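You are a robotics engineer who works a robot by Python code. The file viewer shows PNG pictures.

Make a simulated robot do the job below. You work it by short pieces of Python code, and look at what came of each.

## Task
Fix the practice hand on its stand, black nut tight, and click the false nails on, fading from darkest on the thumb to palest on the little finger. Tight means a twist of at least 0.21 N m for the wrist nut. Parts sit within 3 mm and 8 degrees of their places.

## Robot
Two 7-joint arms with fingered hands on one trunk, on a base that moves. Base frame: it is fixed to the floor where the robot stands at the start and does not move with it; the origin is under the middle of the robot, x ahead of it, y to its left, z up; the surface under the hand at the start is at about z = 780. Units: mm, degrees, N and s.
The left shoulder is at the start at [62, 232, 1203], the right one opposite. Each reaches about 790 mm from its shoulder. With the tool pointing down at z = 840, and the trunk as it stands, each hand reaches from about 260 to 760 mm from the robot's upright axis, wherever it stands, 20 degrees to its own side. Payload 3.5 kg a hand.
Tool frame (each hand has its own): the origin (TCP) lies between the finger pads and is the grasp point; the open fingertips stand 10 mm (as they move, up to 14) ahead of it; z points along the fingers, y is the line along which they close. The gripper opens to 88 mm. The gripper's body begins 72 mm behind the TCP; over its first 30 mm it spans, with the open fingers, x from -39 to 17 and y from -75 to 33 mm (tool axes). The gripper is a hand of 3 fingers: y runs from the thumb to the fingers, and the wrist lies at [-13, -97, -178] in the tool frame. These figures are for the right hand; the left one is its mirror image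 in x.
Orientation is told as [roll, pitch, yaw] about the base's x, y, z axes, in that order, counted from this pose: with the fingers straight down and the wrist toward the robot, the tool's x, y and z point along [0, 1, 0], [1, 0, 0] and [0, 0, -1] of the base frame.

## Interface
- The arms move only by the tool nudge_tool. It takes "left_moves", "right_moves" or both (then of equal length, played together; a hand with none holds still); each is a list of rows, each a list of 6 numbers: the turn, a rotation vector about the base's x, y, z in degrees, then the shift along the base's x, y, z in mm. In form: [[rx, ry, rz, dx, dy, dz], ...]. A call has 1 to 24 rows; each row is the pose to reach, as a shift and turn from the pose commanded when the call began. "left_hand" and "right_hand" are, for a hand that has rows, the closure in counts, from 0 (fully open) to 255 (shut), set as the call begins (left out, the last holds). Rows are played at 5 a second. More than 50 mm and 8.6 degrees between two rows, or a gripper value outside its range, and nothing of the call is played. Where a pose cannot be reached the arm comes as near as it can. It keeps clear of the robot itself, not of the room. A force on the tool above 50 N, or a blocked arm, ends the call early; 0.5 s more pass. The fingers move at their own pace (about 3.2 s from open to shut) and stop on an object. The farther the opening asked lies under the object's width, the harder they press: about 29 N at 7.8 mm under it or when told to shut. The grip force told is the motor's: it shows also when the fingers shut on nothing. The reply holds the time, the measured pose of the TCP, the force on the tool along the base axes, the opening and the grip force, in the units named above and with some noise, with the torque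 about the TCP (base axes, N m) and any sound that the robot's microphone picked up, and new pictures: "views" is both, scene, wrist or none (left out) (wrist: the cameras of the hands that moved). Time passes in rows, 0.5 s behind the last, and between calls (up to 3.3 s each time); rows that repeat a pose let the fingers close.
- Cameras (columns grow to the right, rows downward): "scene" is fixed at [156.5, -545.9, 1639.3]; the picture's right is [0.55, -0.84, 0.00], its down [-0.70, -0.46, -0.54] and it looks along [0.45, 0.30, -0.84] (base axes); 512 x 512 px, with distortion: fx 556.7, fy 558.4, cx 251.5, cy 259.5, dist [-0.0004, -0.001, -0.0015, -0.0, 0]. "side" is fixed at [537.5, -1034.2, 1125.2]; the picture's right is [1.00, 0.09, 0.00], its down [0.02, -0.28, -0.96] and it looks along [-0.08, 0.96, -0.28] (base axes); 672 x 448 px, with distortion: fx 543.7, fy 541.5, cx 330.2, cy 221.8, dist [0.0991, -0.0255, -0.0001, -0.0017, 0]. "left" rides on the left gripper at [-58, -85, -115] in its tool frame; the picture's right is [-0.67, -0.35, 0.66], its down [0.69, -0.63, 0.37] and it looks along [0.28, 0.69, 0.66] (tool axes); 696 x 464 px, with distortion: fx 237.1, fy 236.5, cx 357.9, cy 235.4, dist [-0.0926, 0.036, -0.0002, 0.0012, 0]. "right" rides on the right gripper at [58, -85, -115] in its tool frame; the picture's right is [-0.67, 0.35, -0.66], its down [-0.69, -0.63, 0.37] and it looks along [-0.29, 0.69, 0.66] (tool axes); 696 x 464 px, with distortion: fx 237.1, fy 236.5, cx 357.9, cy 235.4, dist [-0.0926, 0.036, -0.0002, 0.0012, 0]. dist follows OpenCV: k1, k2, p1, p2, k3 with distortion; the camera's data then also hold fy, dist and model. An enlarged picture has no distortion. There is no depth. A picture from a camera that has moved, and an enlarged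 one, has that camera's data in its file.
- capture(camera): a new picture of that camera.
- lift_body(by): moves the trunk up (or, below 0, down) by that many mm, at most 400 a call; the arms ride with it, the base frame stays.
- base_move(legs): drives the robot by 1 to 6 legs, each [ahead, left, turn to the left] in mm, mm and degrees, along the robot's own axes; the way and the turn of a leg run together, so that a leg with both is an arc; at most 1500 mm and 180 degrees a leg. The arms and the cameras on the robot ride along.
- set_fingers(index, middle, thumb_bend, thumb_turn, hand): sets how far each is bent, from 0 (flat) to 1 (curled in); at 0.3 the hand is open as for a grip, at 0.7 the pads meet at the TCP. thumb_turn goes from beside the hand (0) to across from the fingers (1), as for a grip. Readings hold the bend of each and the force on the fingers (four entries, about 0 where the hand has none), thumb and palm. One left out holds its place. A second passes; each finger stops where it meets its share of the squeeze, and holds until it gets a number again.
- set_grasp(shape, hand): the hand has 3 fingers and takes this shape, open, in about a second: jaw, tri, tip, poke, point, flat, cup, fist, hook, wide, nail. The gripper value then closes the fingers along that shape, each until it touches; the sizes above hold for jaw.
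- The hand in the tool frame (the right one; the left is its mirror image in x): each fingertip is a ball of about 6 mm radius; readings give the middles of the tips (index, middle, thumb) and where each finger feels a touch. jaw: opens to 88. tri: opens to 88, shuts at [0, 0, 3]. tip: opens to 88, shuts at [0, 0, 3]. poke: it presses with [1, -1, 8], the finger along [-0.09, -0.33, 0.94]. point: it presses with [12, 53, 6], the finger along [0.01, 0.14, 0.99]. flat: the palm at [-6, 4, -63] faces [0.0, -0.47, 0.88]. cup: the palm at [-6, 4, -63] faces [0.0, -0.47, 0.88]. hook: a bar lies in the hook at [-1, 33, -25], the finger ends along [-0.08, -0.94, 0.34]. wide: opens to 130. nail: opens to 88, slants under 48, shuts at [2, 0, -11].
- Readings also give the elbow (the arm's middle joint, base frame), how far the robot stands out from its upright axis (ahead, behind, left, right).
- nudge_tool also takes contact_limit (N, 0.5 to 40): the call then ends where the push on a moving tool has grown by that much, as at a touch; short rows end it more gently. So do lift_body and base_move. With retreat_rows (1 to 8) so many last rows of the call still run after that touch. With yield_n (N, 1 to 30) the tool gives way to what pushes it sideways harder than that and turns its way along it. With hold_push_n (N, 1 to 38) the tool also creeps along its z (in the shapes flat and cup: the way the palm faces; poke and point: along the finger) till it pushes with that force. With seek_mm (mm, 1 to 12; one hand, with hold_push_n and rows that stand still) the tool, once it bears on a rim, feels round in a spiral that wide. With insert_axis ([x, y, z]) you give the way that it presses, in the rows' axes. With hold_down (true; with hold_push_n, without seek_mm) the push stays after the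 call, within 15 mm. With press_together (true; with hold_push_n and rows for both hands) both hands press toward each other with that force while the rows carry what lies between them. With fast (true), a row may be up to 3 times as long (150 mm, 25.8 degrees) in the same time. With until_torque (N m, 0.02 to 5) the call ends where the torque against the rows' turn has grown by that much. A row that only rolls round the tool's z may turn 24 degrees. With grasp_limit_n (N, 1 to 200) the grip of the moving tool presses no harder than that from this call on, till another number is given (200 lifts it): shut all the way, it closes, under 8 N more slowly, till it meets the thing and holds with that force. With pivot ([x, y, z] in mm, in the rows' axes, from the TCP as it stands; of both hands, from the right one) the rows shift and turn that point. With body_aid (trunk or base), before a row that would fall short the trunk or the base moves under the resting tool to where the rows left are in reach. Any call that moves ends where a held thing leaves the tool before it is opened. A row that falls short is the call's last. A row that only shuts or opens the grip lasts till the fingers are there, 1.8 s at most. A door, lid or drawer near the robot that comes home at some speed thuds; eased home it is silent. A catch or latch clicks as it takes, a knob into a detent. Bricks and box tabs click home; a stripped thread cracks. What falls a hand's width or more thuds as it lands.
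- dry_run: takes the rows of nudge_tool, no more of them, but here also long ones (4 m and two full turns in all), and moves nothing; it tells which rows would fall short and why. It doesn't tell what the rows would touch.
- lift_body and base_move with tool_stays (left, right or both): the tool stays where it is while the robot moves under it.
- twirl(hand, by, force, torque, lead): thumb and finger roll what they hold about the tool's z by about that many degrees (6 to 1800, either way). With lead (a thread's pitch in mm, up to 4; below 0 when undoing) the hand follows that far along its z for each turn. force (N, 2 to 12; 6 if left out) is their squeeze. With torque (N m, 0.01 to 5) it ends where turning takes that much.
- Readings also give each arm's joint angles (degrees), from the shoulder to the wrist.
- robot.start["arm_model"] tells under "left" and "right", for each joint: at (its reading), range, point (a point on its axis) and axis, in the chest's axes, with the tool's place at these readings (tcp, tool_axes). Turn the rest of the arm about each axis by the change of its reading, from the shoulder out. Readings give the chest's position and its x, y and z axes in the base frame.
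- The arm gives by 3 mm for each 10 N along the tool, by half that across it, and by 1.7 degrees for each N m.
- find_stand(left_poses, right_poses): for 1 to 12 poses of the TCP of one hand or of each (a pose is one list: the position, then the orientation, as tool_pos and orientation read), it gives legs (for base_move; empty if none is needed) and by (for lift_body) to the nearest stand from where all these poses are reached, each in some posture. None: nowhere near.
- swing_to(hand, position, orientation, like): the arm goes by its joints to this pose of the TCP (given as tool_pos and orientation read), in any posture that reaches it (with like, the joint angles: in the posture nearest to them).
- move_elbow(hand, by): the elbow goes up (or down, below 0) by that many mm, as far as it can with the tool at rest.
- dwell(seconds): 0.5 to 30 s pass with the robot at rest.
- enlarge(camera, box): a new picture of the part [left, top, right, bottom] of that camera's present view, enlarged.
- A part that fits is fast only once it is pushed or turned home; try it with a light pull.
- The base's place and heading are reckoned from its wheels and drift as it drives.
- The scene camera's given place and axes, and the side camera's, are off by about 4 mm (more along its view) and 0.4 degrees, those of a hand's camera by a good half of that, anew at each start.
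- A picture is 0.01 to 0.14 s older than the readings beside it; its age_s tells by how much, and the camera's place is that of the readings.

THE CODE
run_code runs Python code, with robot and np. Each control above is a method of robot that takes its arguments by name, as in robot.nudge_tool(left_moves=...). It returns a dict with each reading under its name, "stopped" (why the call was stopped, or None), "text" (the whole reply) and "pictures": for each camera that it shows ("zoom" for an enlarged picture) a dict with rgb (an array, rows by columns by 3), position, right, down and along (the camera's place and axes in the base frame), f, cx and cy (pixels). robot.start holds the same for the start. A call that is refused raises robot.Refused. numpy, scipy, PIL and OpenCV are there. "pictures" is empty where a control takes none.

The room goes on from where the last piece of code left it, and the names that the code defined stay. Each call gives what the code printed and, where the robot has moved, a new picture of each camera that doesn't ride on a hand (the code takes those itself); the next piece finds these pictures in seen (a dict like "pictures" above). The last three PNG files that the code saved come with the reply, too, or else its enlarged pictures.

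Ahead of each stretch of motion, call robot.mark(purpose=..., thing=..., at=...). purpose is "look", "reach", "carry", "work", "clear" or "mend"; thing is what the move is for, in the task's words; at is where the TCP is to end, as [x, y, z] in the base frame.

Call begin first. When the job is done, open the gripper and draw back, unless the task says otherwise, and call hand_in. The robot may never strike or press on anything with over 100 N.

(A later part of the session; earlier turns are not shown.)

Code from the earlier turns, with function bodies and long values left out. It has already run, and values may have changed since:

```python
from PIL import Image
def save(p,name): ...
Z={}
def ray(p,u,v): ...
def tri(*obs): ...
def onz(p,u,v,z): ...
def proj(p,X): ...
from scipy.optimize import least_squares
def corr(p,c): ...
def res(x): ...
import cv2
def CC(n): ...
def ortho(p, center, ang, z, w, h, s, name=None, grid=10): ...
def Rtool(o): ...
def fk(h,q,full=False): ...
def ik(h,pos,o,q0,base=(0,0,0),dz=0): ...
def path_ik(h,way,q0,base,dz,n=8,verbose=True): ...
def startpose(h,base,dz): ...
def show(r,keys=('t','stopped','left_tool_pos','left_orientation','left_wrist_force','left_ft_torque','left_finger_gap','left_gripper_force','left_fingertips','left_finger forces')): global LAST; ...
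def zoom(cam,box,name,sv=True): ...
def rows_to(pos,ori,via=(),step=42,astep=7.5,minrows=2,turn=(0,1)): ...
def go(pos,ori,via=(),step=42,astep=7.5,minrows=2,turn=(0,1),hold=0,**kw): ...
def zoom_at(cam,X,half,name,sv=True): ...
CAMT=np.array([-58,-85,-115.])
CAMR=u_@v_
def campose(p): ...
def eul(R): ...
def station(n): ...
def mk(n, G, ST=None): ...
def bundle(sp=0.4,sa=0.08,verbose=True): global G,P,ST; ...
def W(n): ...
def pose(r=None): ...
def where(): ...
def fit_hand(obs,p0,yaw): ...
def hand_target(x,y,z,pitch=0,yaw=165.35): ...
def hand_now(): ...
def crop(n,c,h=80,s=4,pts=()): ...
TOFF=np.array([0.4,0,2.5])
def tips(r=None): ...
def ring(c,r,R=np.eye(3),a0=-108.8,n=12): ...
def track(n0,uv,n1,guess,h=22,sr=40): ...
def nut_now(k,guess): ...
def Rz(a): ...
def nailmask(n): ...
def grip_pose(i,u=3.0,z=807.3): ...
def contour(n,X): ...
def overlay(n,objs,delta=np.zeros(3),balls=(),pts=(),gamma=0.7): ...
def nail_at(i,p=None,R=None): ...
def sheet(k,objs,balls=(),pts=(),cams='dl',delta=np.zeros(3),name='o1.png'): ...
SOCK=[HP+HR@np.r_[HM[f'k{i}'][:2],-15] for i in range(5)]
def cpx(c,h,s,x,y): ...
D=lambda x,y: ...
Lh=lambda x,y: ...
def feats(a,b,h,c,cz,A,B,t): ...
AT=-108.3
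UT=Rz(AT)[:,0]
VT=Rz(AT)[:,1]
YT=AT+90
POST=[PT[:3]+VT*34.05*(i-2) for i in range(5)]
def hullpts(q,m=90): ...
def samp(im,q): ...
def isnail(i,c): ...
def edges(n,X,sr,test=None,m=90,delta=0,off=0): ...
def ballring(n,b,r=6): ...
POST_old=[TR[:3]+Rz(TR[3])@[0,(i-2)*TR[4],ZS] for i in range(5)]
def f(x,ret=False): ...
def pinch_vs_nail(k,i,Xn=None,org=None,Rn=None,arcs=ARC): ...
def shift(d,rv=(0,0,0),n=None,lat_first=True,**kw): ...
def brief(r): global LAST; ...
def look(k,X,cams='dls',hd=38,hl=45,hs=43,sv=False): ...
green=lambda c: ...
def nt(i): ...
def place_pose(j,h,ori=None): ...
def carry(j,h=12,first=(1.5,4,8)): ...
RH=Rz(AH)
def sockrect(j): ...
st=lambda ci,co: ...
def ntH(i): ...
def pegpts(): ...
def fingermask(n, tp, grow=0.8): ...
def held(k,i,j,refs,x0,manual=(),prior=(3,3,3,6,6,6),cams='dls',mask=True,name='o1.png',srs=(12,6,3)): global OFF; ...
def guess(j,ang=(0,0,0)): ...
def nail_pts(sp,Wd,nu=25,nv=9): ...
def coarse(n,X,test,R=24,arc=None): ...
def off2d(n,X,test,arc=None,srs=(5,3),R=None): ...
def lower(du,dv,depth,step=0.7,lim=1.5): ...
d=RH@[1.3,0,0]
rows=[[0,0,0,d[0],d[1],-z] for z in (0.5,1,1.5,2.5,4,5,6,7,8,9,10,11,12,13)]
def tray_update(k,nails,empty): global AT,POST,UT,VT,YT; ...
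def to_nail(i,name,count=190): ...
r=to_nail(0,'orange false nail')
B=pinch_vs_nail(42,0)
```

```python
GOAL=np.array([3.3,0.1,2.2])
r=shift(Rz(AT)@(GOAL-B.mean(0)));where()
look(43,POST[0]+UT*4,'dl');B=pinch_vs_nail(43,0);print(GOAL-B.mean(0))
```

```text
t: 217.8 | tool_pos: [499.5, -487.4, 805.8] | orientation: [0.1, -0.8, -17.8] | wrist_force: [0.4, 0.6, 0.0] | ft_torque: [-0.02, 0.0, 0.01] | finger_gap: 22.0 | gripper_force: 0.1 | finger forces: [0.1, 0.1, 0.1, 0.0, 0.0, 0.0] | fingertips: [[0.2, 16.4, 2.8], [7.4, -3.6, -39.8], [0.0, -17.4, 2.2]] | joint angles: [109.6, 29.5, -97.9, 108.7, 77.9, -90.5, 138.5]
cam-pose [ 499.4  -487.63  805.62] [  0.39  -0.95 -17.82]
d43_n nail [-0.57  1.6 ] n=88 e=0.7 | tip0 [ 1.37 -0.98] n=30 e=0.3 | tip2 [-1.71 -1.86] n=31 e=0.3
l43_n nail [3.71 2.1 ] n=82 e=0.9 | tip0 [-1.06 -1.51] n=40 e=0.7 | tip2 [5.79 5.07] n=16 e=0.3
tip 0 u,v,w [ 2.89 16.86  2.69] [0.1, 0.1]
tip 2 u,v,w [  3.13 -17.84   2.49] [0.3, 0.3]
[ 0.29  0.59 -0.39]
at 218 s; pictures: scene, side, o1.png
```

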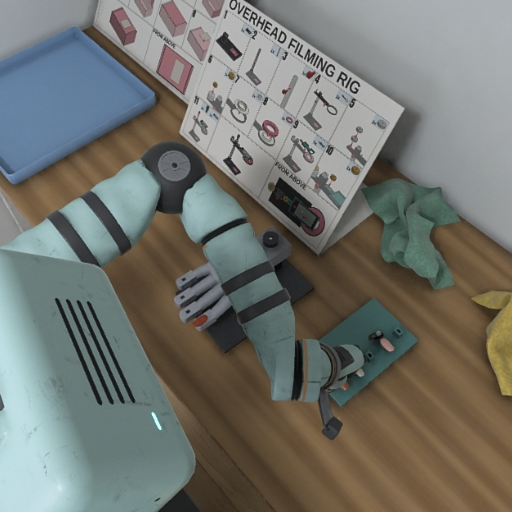

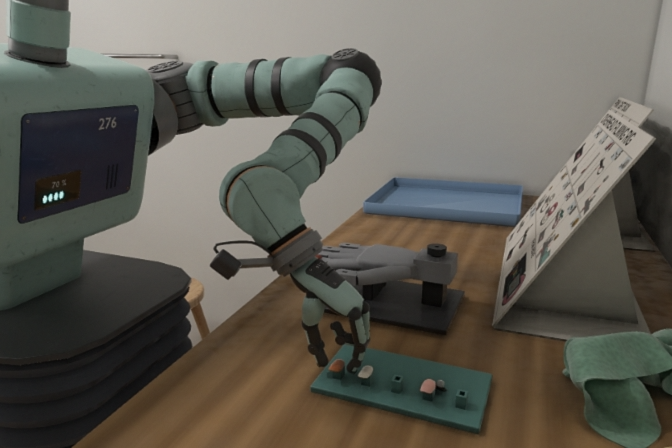

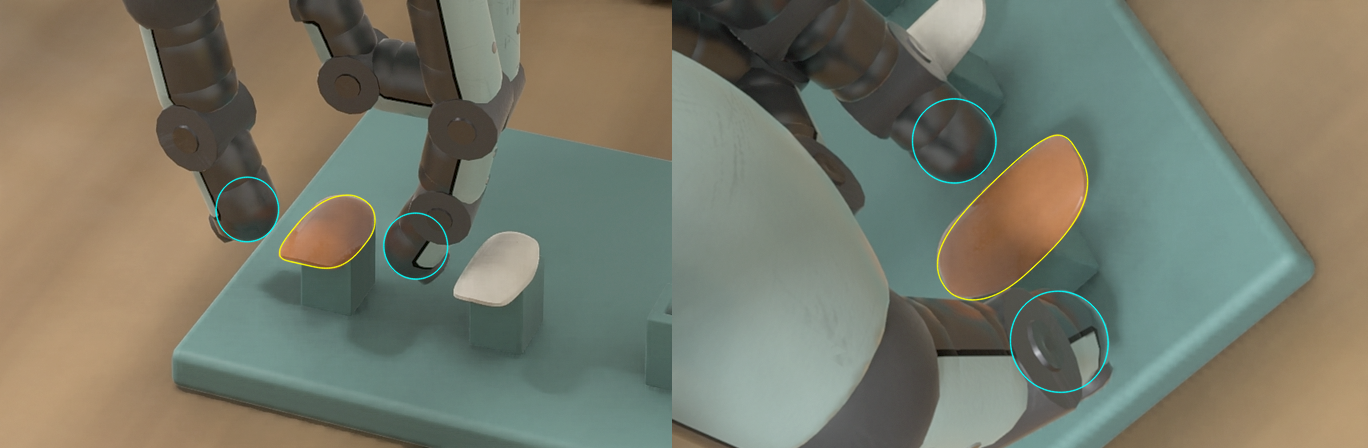

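```python
r=robot.nudge_tool(left_moves=[[0]*6],left_hand=255);brief(r);where()
look(44,POST[0]+UT*4,'dl');B=pinch_vs_nail(44,0)
```

```text
t: 219.1 | tool_pos: [499.4, -487.1, 805.7] | orientation: [0.0, -0.8, -17.8] | wrist_force: [1.7, -1.0, 0.4] | mean force: [0.45, -0.1, 0.12] | ft_torque: [0.0, -0.02, 0.01] | finger_gap: 8.9 | gripper_force: 3.7 | finger forces: [4.9, 0.1, 0.1, 0.0, 3.8, 0.0] | fingertips: [[-0.2, 11.5, 3.6], [7.3, -2.8, -44.3], [-0.2, -11.8, 2.6]] | touch: [[-1.4, 7.5, 4.3], -, [0.1, -6.5, 3.4]] | joint angles: [109.5, 29.5, -97.9, 108.9, 77.9, -90.5, 138.6]
cam-pose [ 499.21 -487.3   805.51] [  0.37  -0.96 -17.84]
d44_n nail [-3.65  0.95] n=57 e=0.9 | tip0 [-6.54 -6.83] n=28 e=0.3 | tip2 [ 3.34 -3.87] n=20 e=0.9
l44_n nail [5.58 7.46] n=42 e=0.4 | tip0 [-11.57  -1.12] n=32 e=1.4 | tip2 [-4.17 -1.02] n=16 e=0.3
tip 0 u,v,w [ 3.4  11.35  3.69] [0.9, 0.9]
tip 2 u,v,w [  2.76 -10.81   2.79] [0.1, 0.1]
at 219 s; pictures: scene, side, o1.png
```

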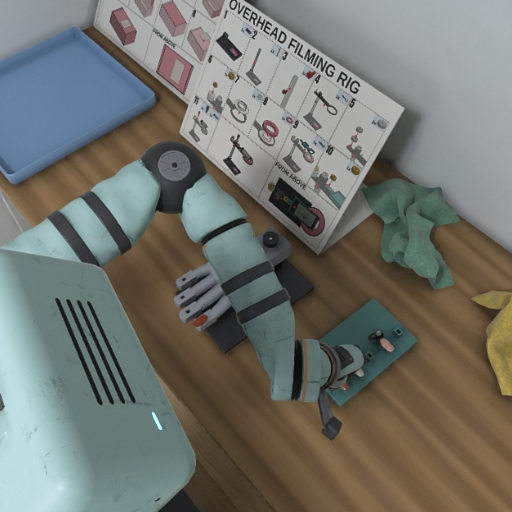

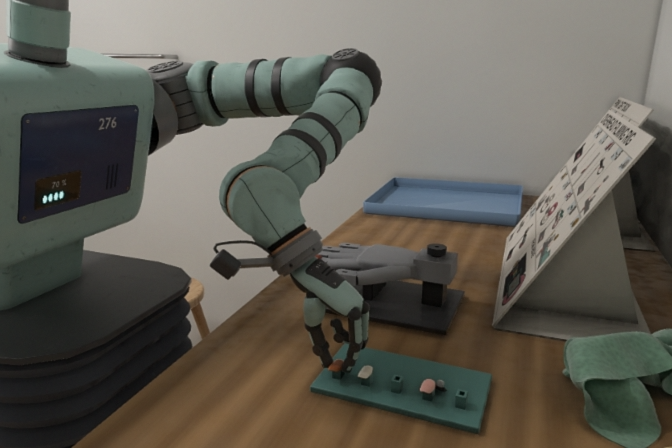

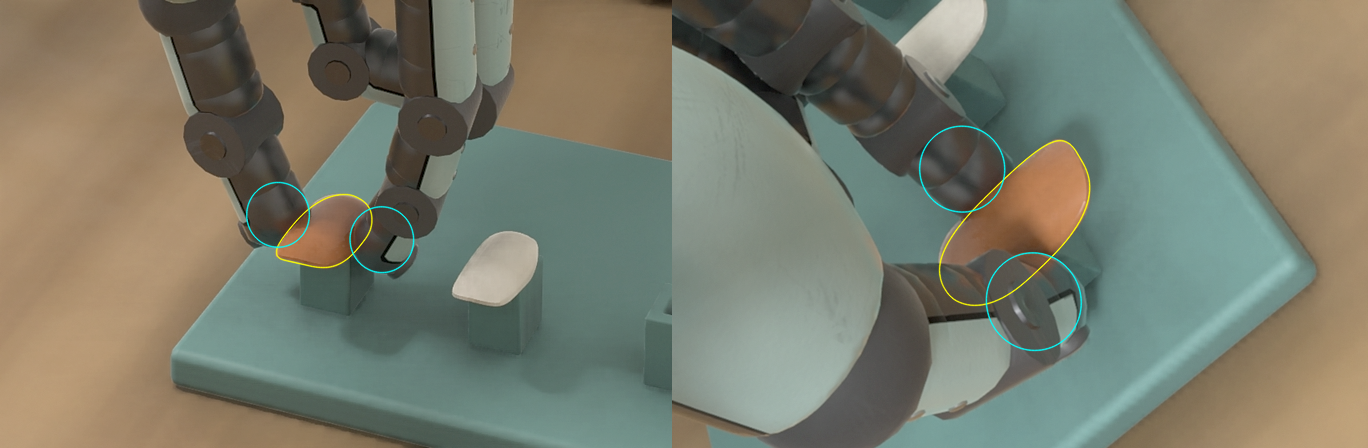

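```python
robot.mark(purpose='carry',thing='orange false nail',at=(SOCK[2]+[-3,1,10]).round(1).tolist())
r=carry(2,h=11,first=(1,2.5,4.5,7,11))
look(45,SOCK[2]+[0,0,7],'dls',hd=30,hs=32,hl=52,sv=False)
g0=guess(2);print(g0)
x,tip=held(45,0,2,dict(d=[0,4],l=[3],s=OFF['s']),g0,srs=(16,8,5,3))
Image.fromarray(crop('d45_n',(335,225),50,8)).save('o2.png');save(Z['l45_n'],'o3.png')
```

```text
t: 220.8 | tool_pos: [498.6, -487.4, 826.5] | orientation: [0.1, -0.9, -17.8] | wrist_force: [0.4, -0.4, 0.5] | ft_torque: [0.0, 0.0, -0.01] | finger_gap: 0.0 | gripper_force: 3.9 | finger forces: [0.0, 0.1, 0.1, 0.1, 0.0, 0.0] | fingertips: [[-0.5, 4.7, 4.1], [6.1, -3.1, -39.2], [0.0, -5.9, 3.0]] | joint angles: [111.7, 30.6, -96.6, 109.8, 80.9, -91.3, 137.9] | stopped in row 6 (left hand): the held thing left the tool; the commanded pose is now the measured one
cam-pose [ 499.1  -488.94  826.81] [  0.29  -0.94 -17.95]
[-127.17  226.82  -24.58    0.      0.      0.  ]
d45_n [([-8.0, -8.0], 0), ([-1.6, 1.6], 85)]
l45_n [([-24.0, -24.0], 0)]
nail u,v,w,roll,pitch,yaw [-127.17  226.82  -24.58    0.      0.      0.  ] +- [3. 3. 3. 6. 6. 6.] peg tip [-127.17  226.82  -30.58] {'d45_n': 0, 'l45_n': 0, 's45_n': 0}
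at 221 s; pictures: scene, side, o1.png, o2.png, o3.png
```

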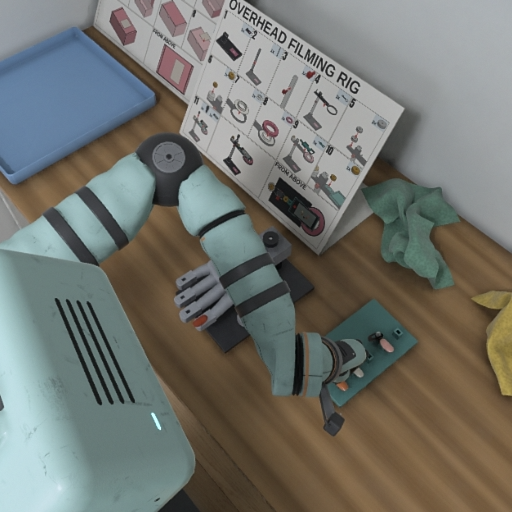

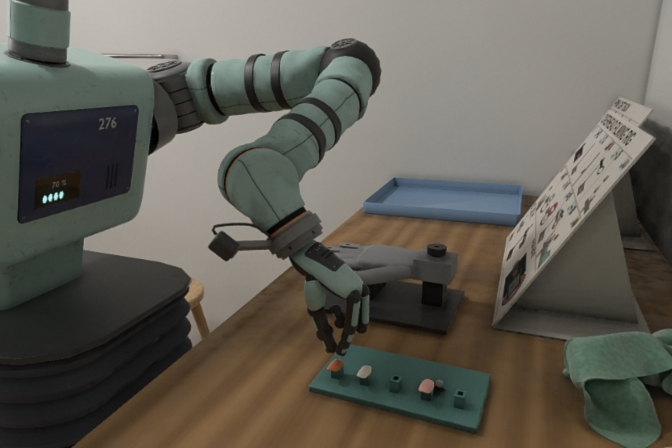

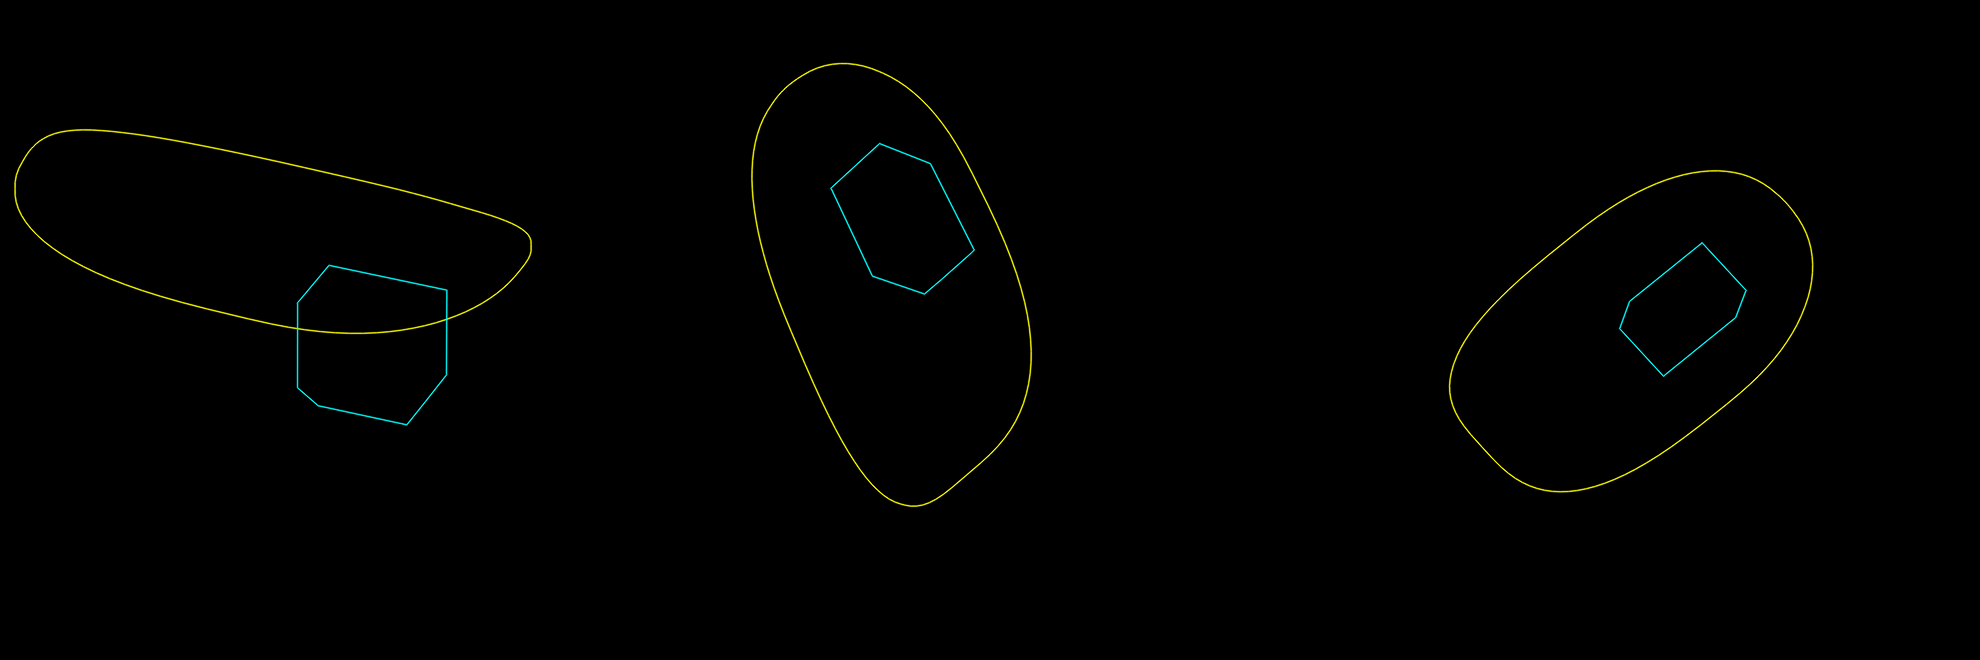

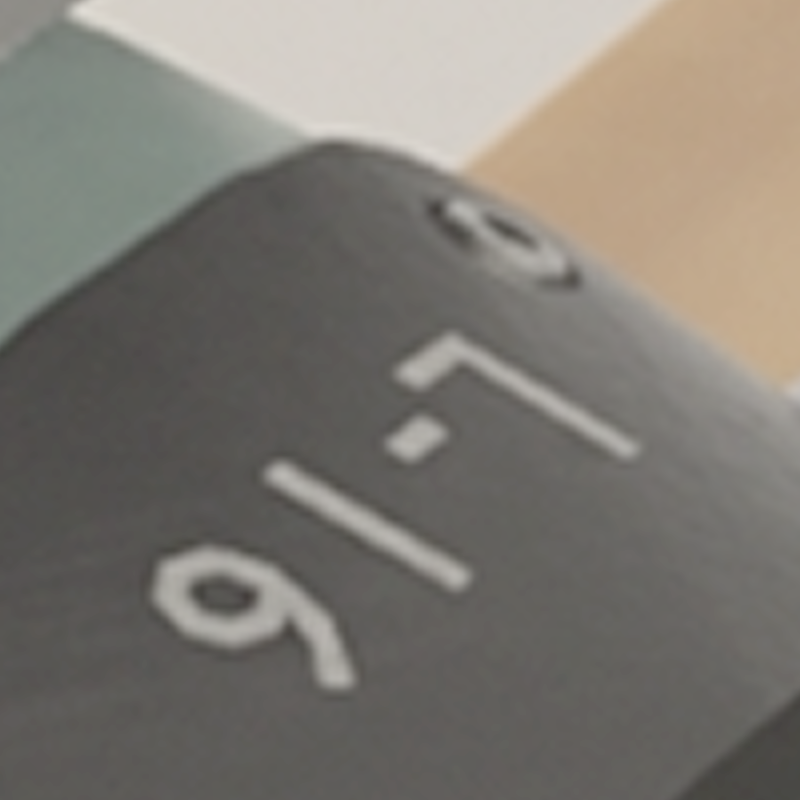

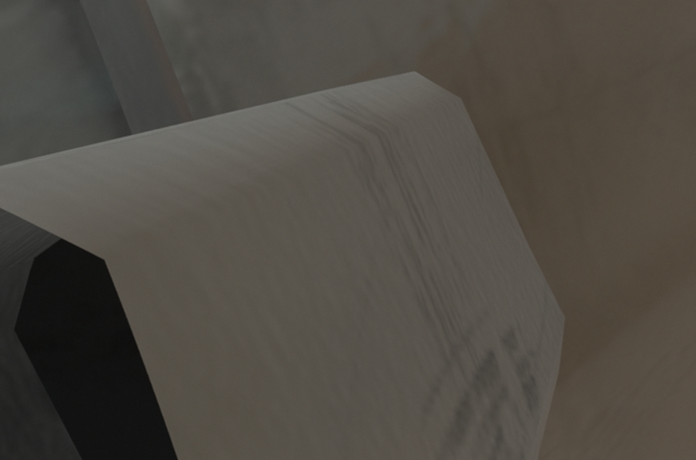

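```python
def canon(n,c0=None,f=3000,h=330):
    # a hand camera enlargement, redrawn at a fixed place in the camera's own view
    p=Z[n];v=CAMR.T@(np.array([0,0,5.])-CAMT);c=v[:2]/v[2]
    s=f/p['f'];M=np.array([[s,0,h-(p['cx']+c[0]*p['f'])*s],[0,s,h-(p['cy']+c[1]*p['f'])*s]])
    o=cv2.warpAffine(np.ascontiguousarray(p['rgb']),M,(2*h,2*h),flags=cv2.INTER_CUBIC);o=(255*(o/255.)**0.6).astype(np.uint8)
    for t in range(30,2*h,50): cv2.line(o,(t,0),(t,2*h),(255,255,255),1);cv2.line(o,(0,t),(2*h,t),(255,255,255),1)
    cv2.putText(o,n,(5,20),0,0.7,(0,0,0),2);return o
Image.fromarray(np.vstack([np.hstack([canon(n) for n in('l32_n','l33_n','l34_n')]),np.hstack([canon(n) for n in('l43_n','l44_n','l37_n')])])).save('o1.png')
look(46,POST[0]+UT*4,'dl')
Image.fromarray(np.hstack([crop('d43_n',(330,220),110,3),crop('d44_n',(330,220),110,3),crop('d46_n',(330,220),110,3)])).save('o2.png')
save(Z['l46_n'],'o3.png')
```

```text
at 221 s; pictures: o1.png, o2.png, o3.png
```

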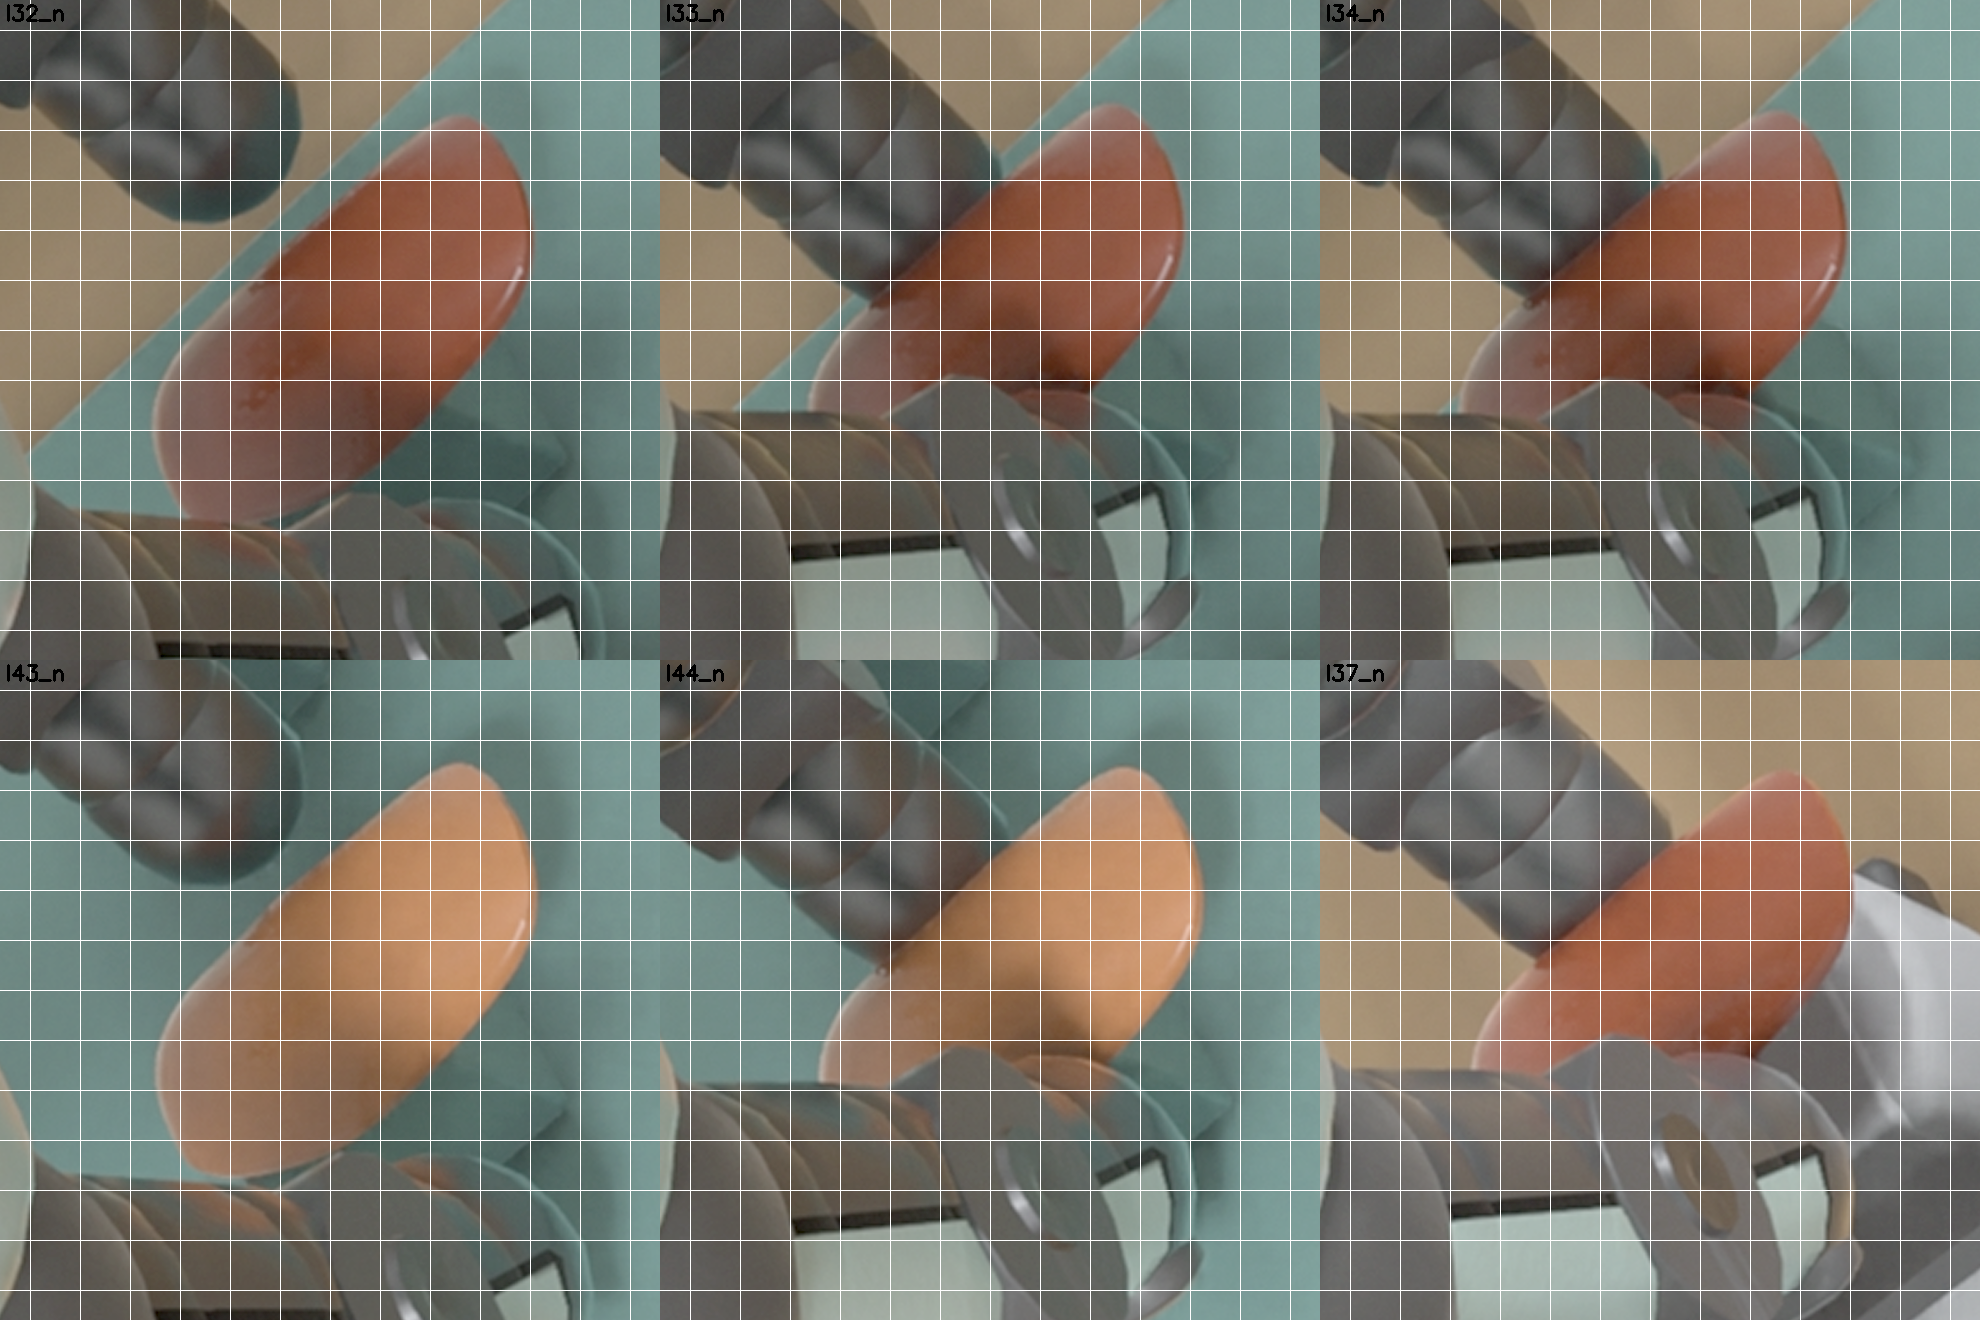

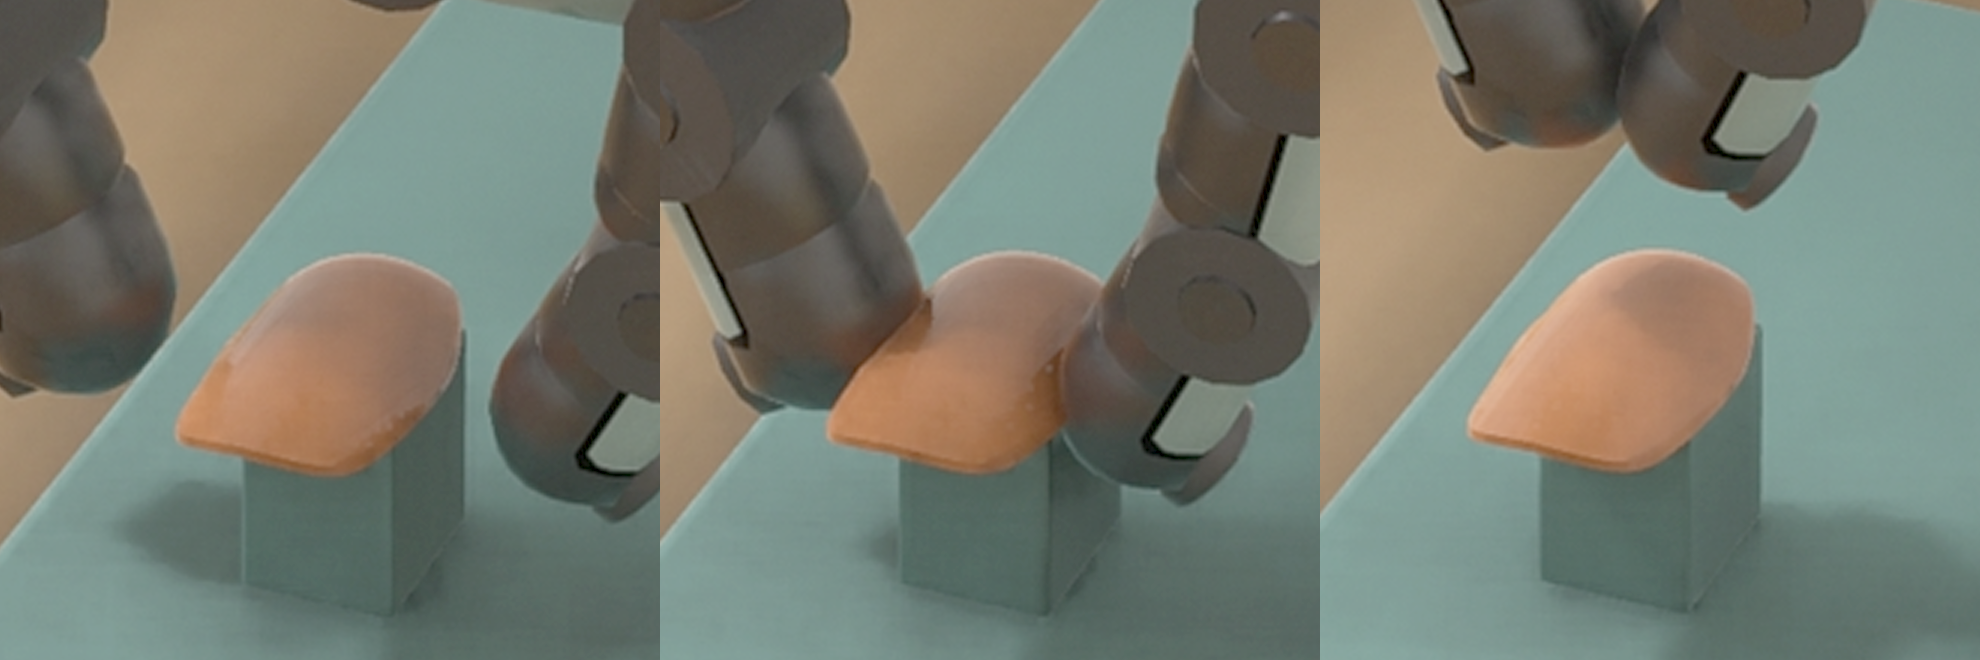

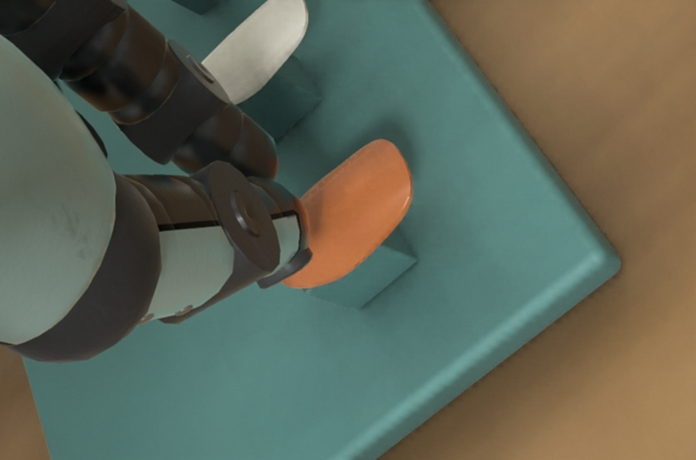

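```python
tips_live=tips
def pinch_old(k,i,ft,post,nail_ref=None):
    global tips
    p,R=campose(f'l{k}_n');tips=lambda r=None:p+(np.array(ft)+TOFF)@R.T
    try: return pinch_vs_nail(k,nail_ref if nail_ref is not None else i,Xn=nail_at(nail_ref if nail_ref is not None else i,post+(0 if nail_ref is None else VT*34.05*(nail_ref-i))),org=post)
    finally: tips=tips_live
pinch_old(26,2,[[-7.0,12.5,3.4],[6.6,10.3,3.4],[-0.5,-11.0,2.3]],POST_old[2],nail_ref=1)
Image.fromarray(np.hstack([canon(n) for n in('l25_n','l26_n','l33_n')])).save('o2.png')
```

```text
d26_n nail [ 0.39 -0.5 ] n=90 e=0.5 | tip0 [ 1.05 -6.32] n=31 e=0.3 | tip2 [ 1.19 -1.56] n=16 e=0.8
l26_n nail [-5.64  2.6 ] n=40 e=0.4 | tip0 [-1.22  7.94] n=17 e=1.1 | tip2 [1.67 2.32] n=17 e=0.4
tip 0 u,v,w [ 8.52 12.13  0.59] [0.8, 0.8]
tip 2 u,v,w [  2.59 -10.9    1.59] [0.6, 0.6]
at 221 s; pictures: o1.png, o2.png
```

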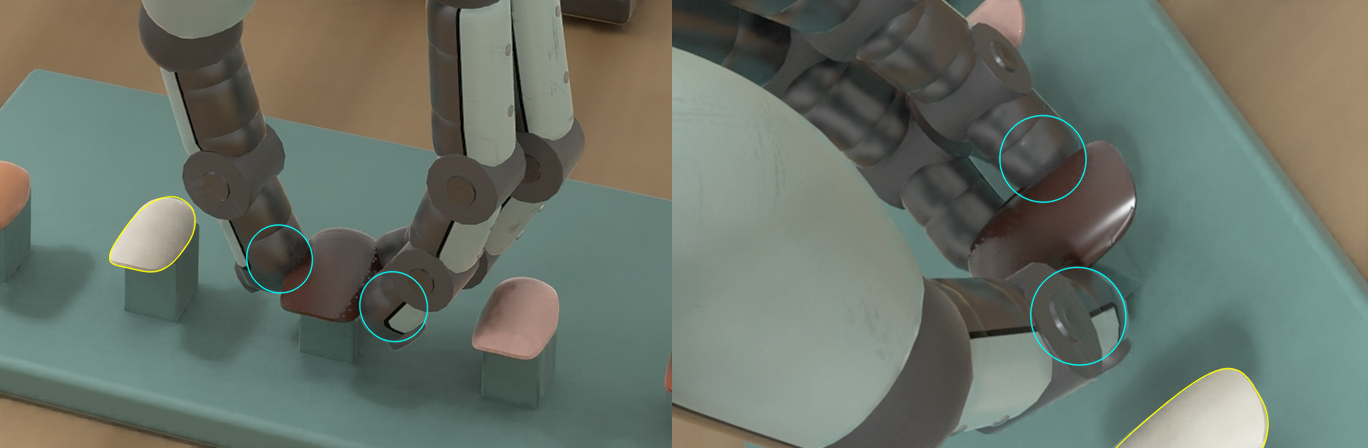

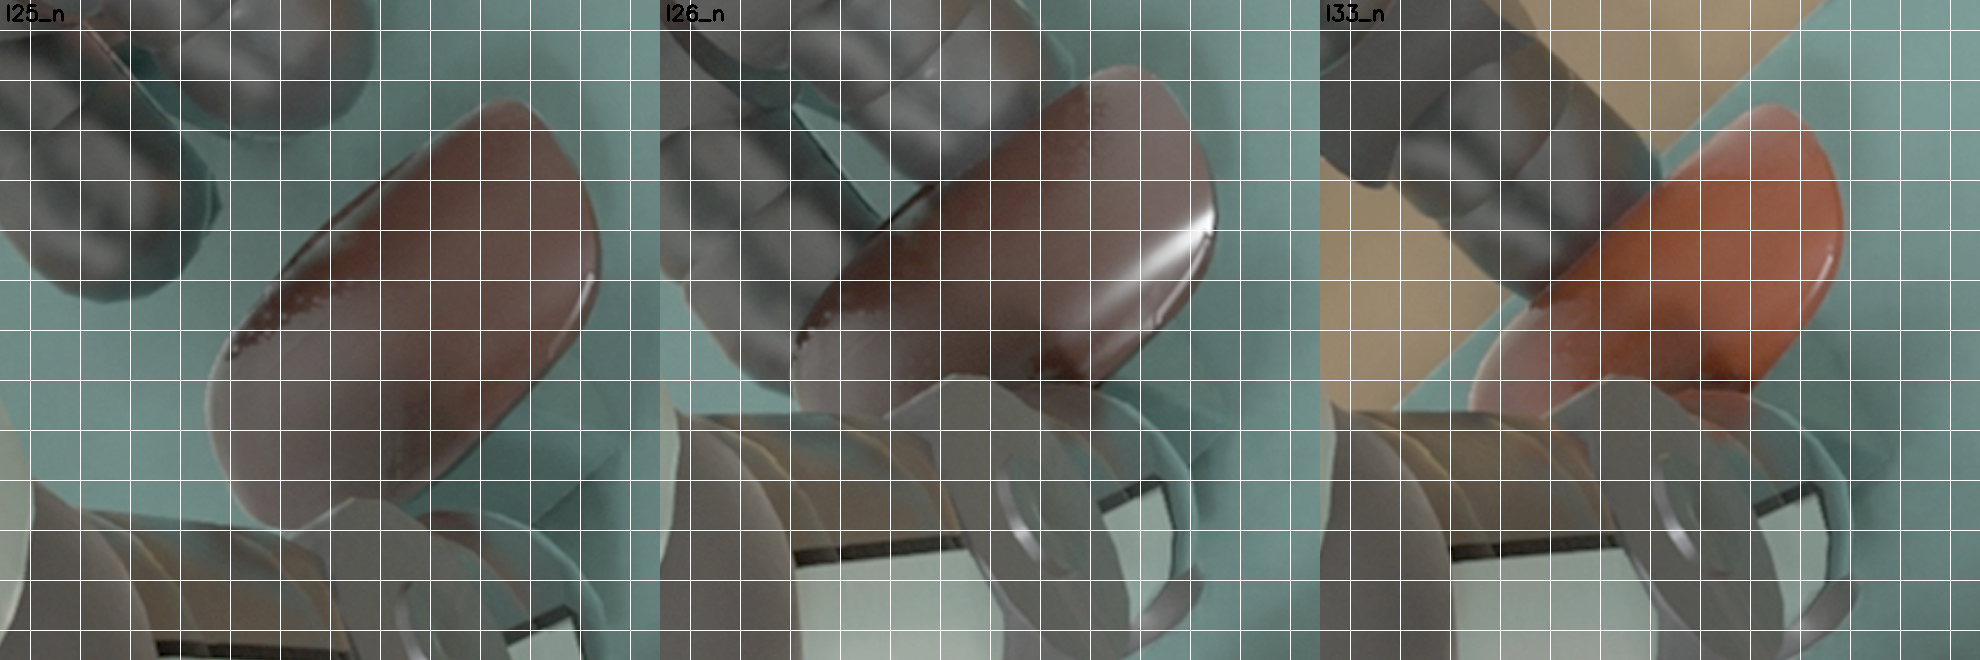

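```python
GOAL=np.array([3.3,0.0,1.6])
B=pinch_vs_nail(46,0,arcs={('d',0):(95,175),('d',2):(30,110),('l',0):(-45,10),('l',2):(-80,-10)})
robot.mark(purpose='mend',thing='orange false nail',at=(POST[0]+UT*3.5+[0,0,7]).round(1).tolist())
d=Rz(AT)@(GOAL-B.mean(0));print(d)
rows=[[0,0,0,d[0]*a,d[1]*a,d[2]*b] for a,b in((.4,.04),(.8,.14),(1,.3),(1,.52),(1,.75),(1,.92),(1,1))]
r=robot.nudge_tool(left_moves=rows,left_hand=190);brief(r);where()
look(47,POST[0]+UT*4,'dl');B=pinch_vs_nail(47,0);print(GOAL-B.mean(0))
```

```text
d46_n nail [-9.76 -0.06] n=90 e=0.7 | tip0 [-2.44 -4.83] n=19 e=0.3 | tip2 [-4.54 -2.66] n=19 e=0.2
l46_n nail [6.57 0.24] n=71 e=0.7 | tip0 [-4.44 -0.49] n=14 e=0.6 | tip2 [-0.54  6.13] n=18 e=0.4
tip 0 u,v,w [ 3.72  5.78 22.29] [0.0, 0.0]
tip 2 u,v,w [ 2.91 -5.41 22.39] [0.1, 0.1]
[ -0.17   0.07 -20.74]
t: 223.2 | tool_pos: [498.2, -486.9, 806.0] | orientation: [0.1, -0.8, -17.8] | wrist_force: [0.0, -0.5, -0.6] | ft_torque: [-0.03, -0.01, -0.02] | finger_gap: 21.6 | gripper_force: 0.1 | finger forces: [0.0, 0.0, 0.1, 0.0, 0.1, 0.0] | fingertips: [[0.4, 15.9, 2.8], [6.1, -3.1, -39.2], [0.5, -18.1, 2.1]] | joint angles: [109.4, 29.4, -97.8, 109.0, 77.9, -90.8, 138.9]
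cam-pose [ 498.24 -487.58  806.58] [  0.14  -1.03 -17.89]
d47_n nail [-9.96  0.34] n=90 e=0.7 | tip0 [-1.82  4.07] n=30 e=0.3 | tip2 [-2.03  4.92] n=31 e=0.2
l47_n nail [2.72 5.68] n=80 e=0.8 | tip0 [-0.05 -2.8 ] n=40 e=0.7 | tip2 [ 6.72 -1.86] n=16 e=0.3
tip 0 u,v,w [ 3.2  16.54  2.69] [0.0, 0.0]
tip 2 u,v,w [  3.03 -17.87   2.09] [0.4, 0.4]
[ 0.18  0.66 -0.79]
at 223 s; pictures: scene, side, o1.png
```

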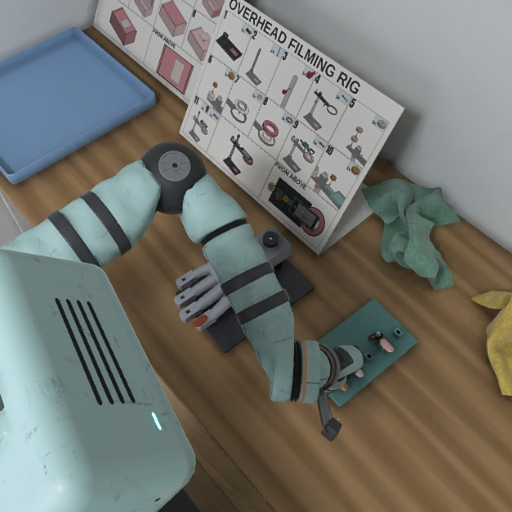

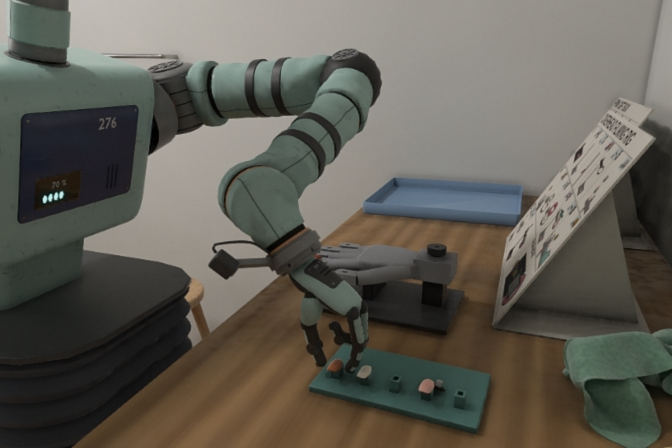

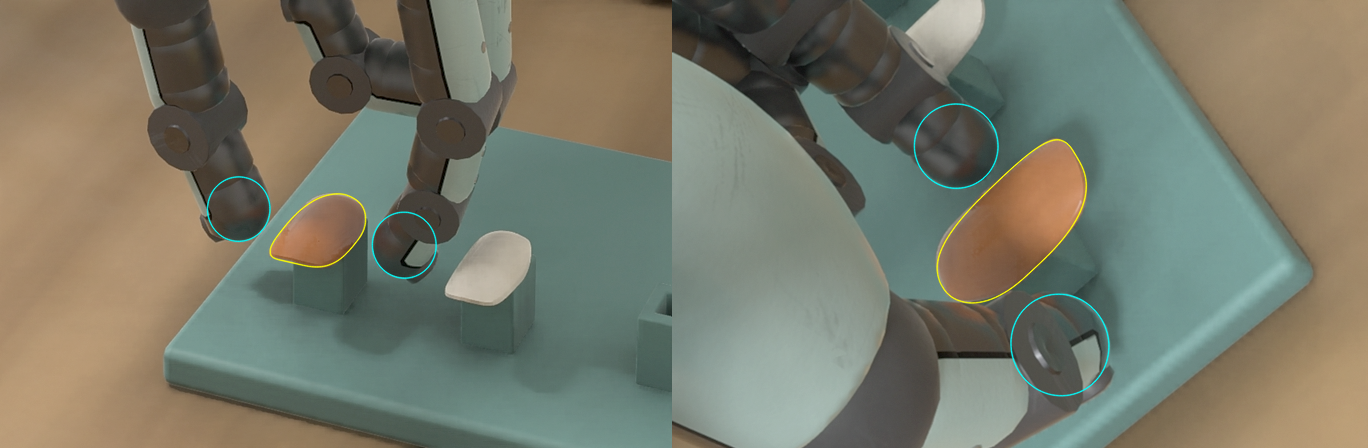

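```python
r=shift(Rz(AT)@[0.1,0.6,-0.85]);where()
look(48,POST[0]+UT*4,'dl');B=pinch_vs_nail(48,0);print(GOAL-B.mean(0))
```

```text
t: 223.8 | tool_pos: [497.7, -488.7, 805.6] | orientation: [0.1, -0.8, -17.8] | wrist_force: [-0.3, -0.5, -1.0] | ft_torque: [-0.05, -0.06, 0.0] | finger_gap: 21.6 | gripper_force: 0.0 | finger forces: [0.1, 0.0, 0.1, 0.0, 0.0, 0.0] | fingertips: [[0.4, 15.9, 2.8], [6.1, -3.1, -39.2], [0.5, -18.1, 2.1]] | joint angles: [109.3, 29.3, -97.9, 108.7, 77.7, -90.7, 138.8]
cam-pose [ 498.96 -488.63  805.41] [  0.31  -0.92 -17.92]
d48_n nail [-9.89  0.4 ] n=88 e=0.7 | tip0 [-2.61  2.31] n=30 e=0.3 | tip2 [-3.18  3.55] n=31 e=0.3
l48_n nail [4.6 1.8] n=68 e=0.5 | tip0 [-0.68 -2.52] n=40 e=0.7 | tip2 [ 6.81 -1.81] n=16 e=0.3
tip 0 u,v,w [ 3.3  17.2   1.59] [0.1, 0.1]
tip 2 u,v,w [  3.45 -17.21   1.09] [0.4, 0.4]
[-0.08  0.    0.26]
at 224 s; pictures: scene, side, o1.png
```

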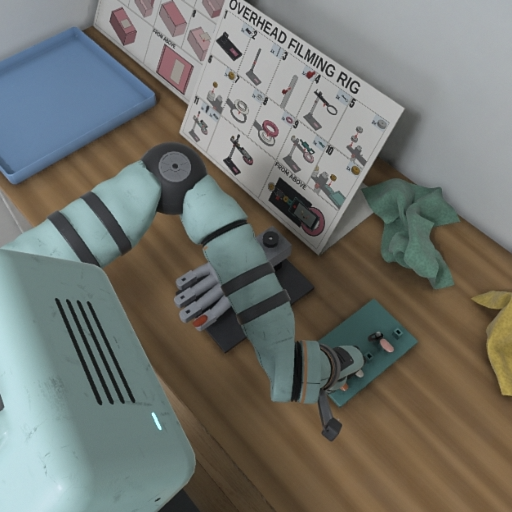

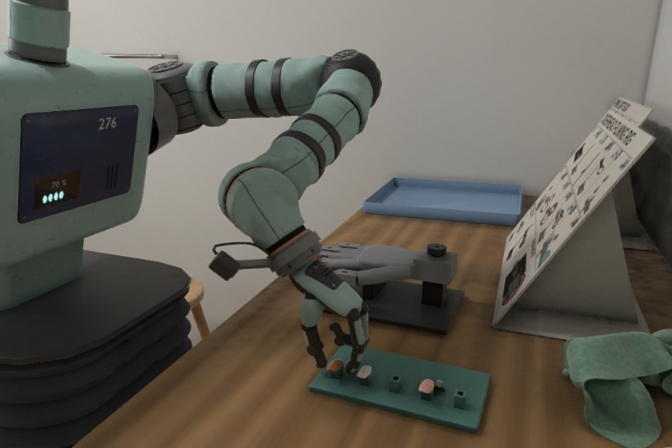

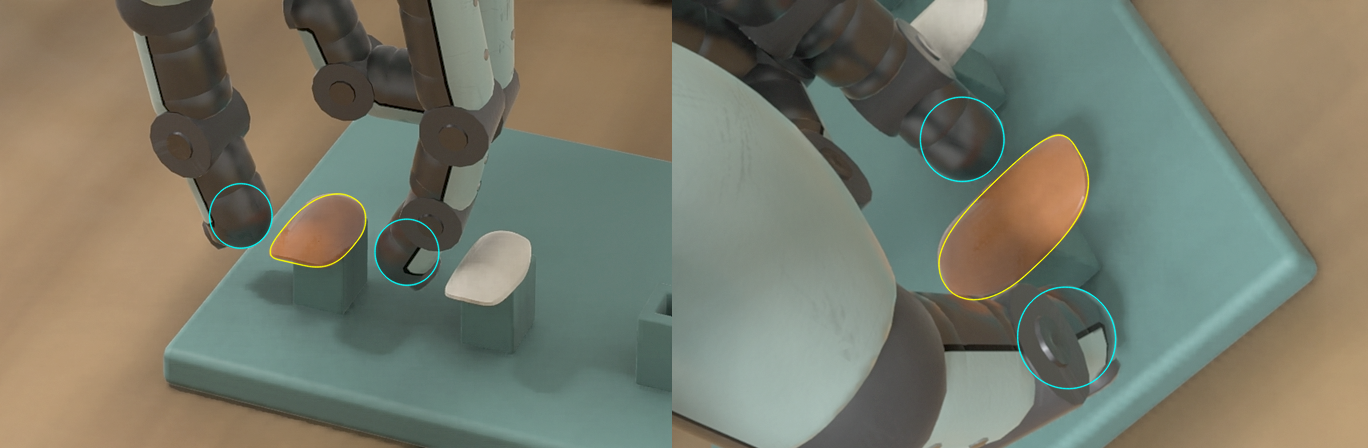

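```python
r=robot.nudge_tool(left_moves=[[0]*6],left_hand=255);brief(r)
look(49,POST[0]+UT*4,'dl')
robot.mark(purpose='carry',thing='orange false nail',at=(SOCK[2]+[-3,1,10]).round(1).tolist())
r=shift([0,0,5],n=3);where()
look(50,POST[0]+UT*4,'dl')
Image.fromarray(np.vstack([np.hstack([canon(f'l{k}_n') for k in(48,49,50)]),np.hstack([crop(f'd{k}_n',(325,220),110,3) for k in(48,49,50)])])).save('o1.png')
```

```text
t: 225.1 | tool_pos: [497.6, -488.6, 805.7] | orientation: [0.0, -0.8, -17.8] | wrist_force: [0.0, 0.2, 0.0] | mean force: [0.11, 0.07, 0.06] | ft_torque: [-0.01, 0.02, -0.01] | finger_gap: 9.0 | gripper_force: 4.0 | finger forces: [3.0, 0.0, 0.0, 0.0, 3.3, 0.0] | fingertips: [[-1.7, 9.4, 3.1], [7.1, -3.5, -43.6], [-0.3, -12.2, 2.9]] | touch: [[-1.1, 5.9, 0.7], -, [-0.9, -6.9, 2.3]] | joint angles: [109.3, 29.3, -97.9, 108.8, 77.8, -90.7, 138.8]
t: 226.2 | tool_pos: [498.4, -487.7, 810.3] | orientation: [0.0, -0.8, -17.8] | wrist_force: [-0.5, 0.4, -0.3] | ft_torque: [0.03, -0.01, 0.0] | finger_gap: 6.6 | gripper_force: 4.0 | finger forces: [3.1, 0.0, 0.0, 0.0, 3.1, 0.0] | fingertips: [[-1.3, 9.1, 4.2], [7.0, -3.3, -46.3], [0.1, -11.0, 2.2]] | touch: [[-1.9, 4.8, 0.4], -, [-1.3, -7.0, 1.3]] | joint angles: [109.8, 29.6, -97.5, 109.0, 78.5, -90.9, 138.6]
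cam-pose [ 498.   -488.44  809.58] [  0.2   -0.98 -17.89]
at 226 s; pictures: scene, side, o1.png
```

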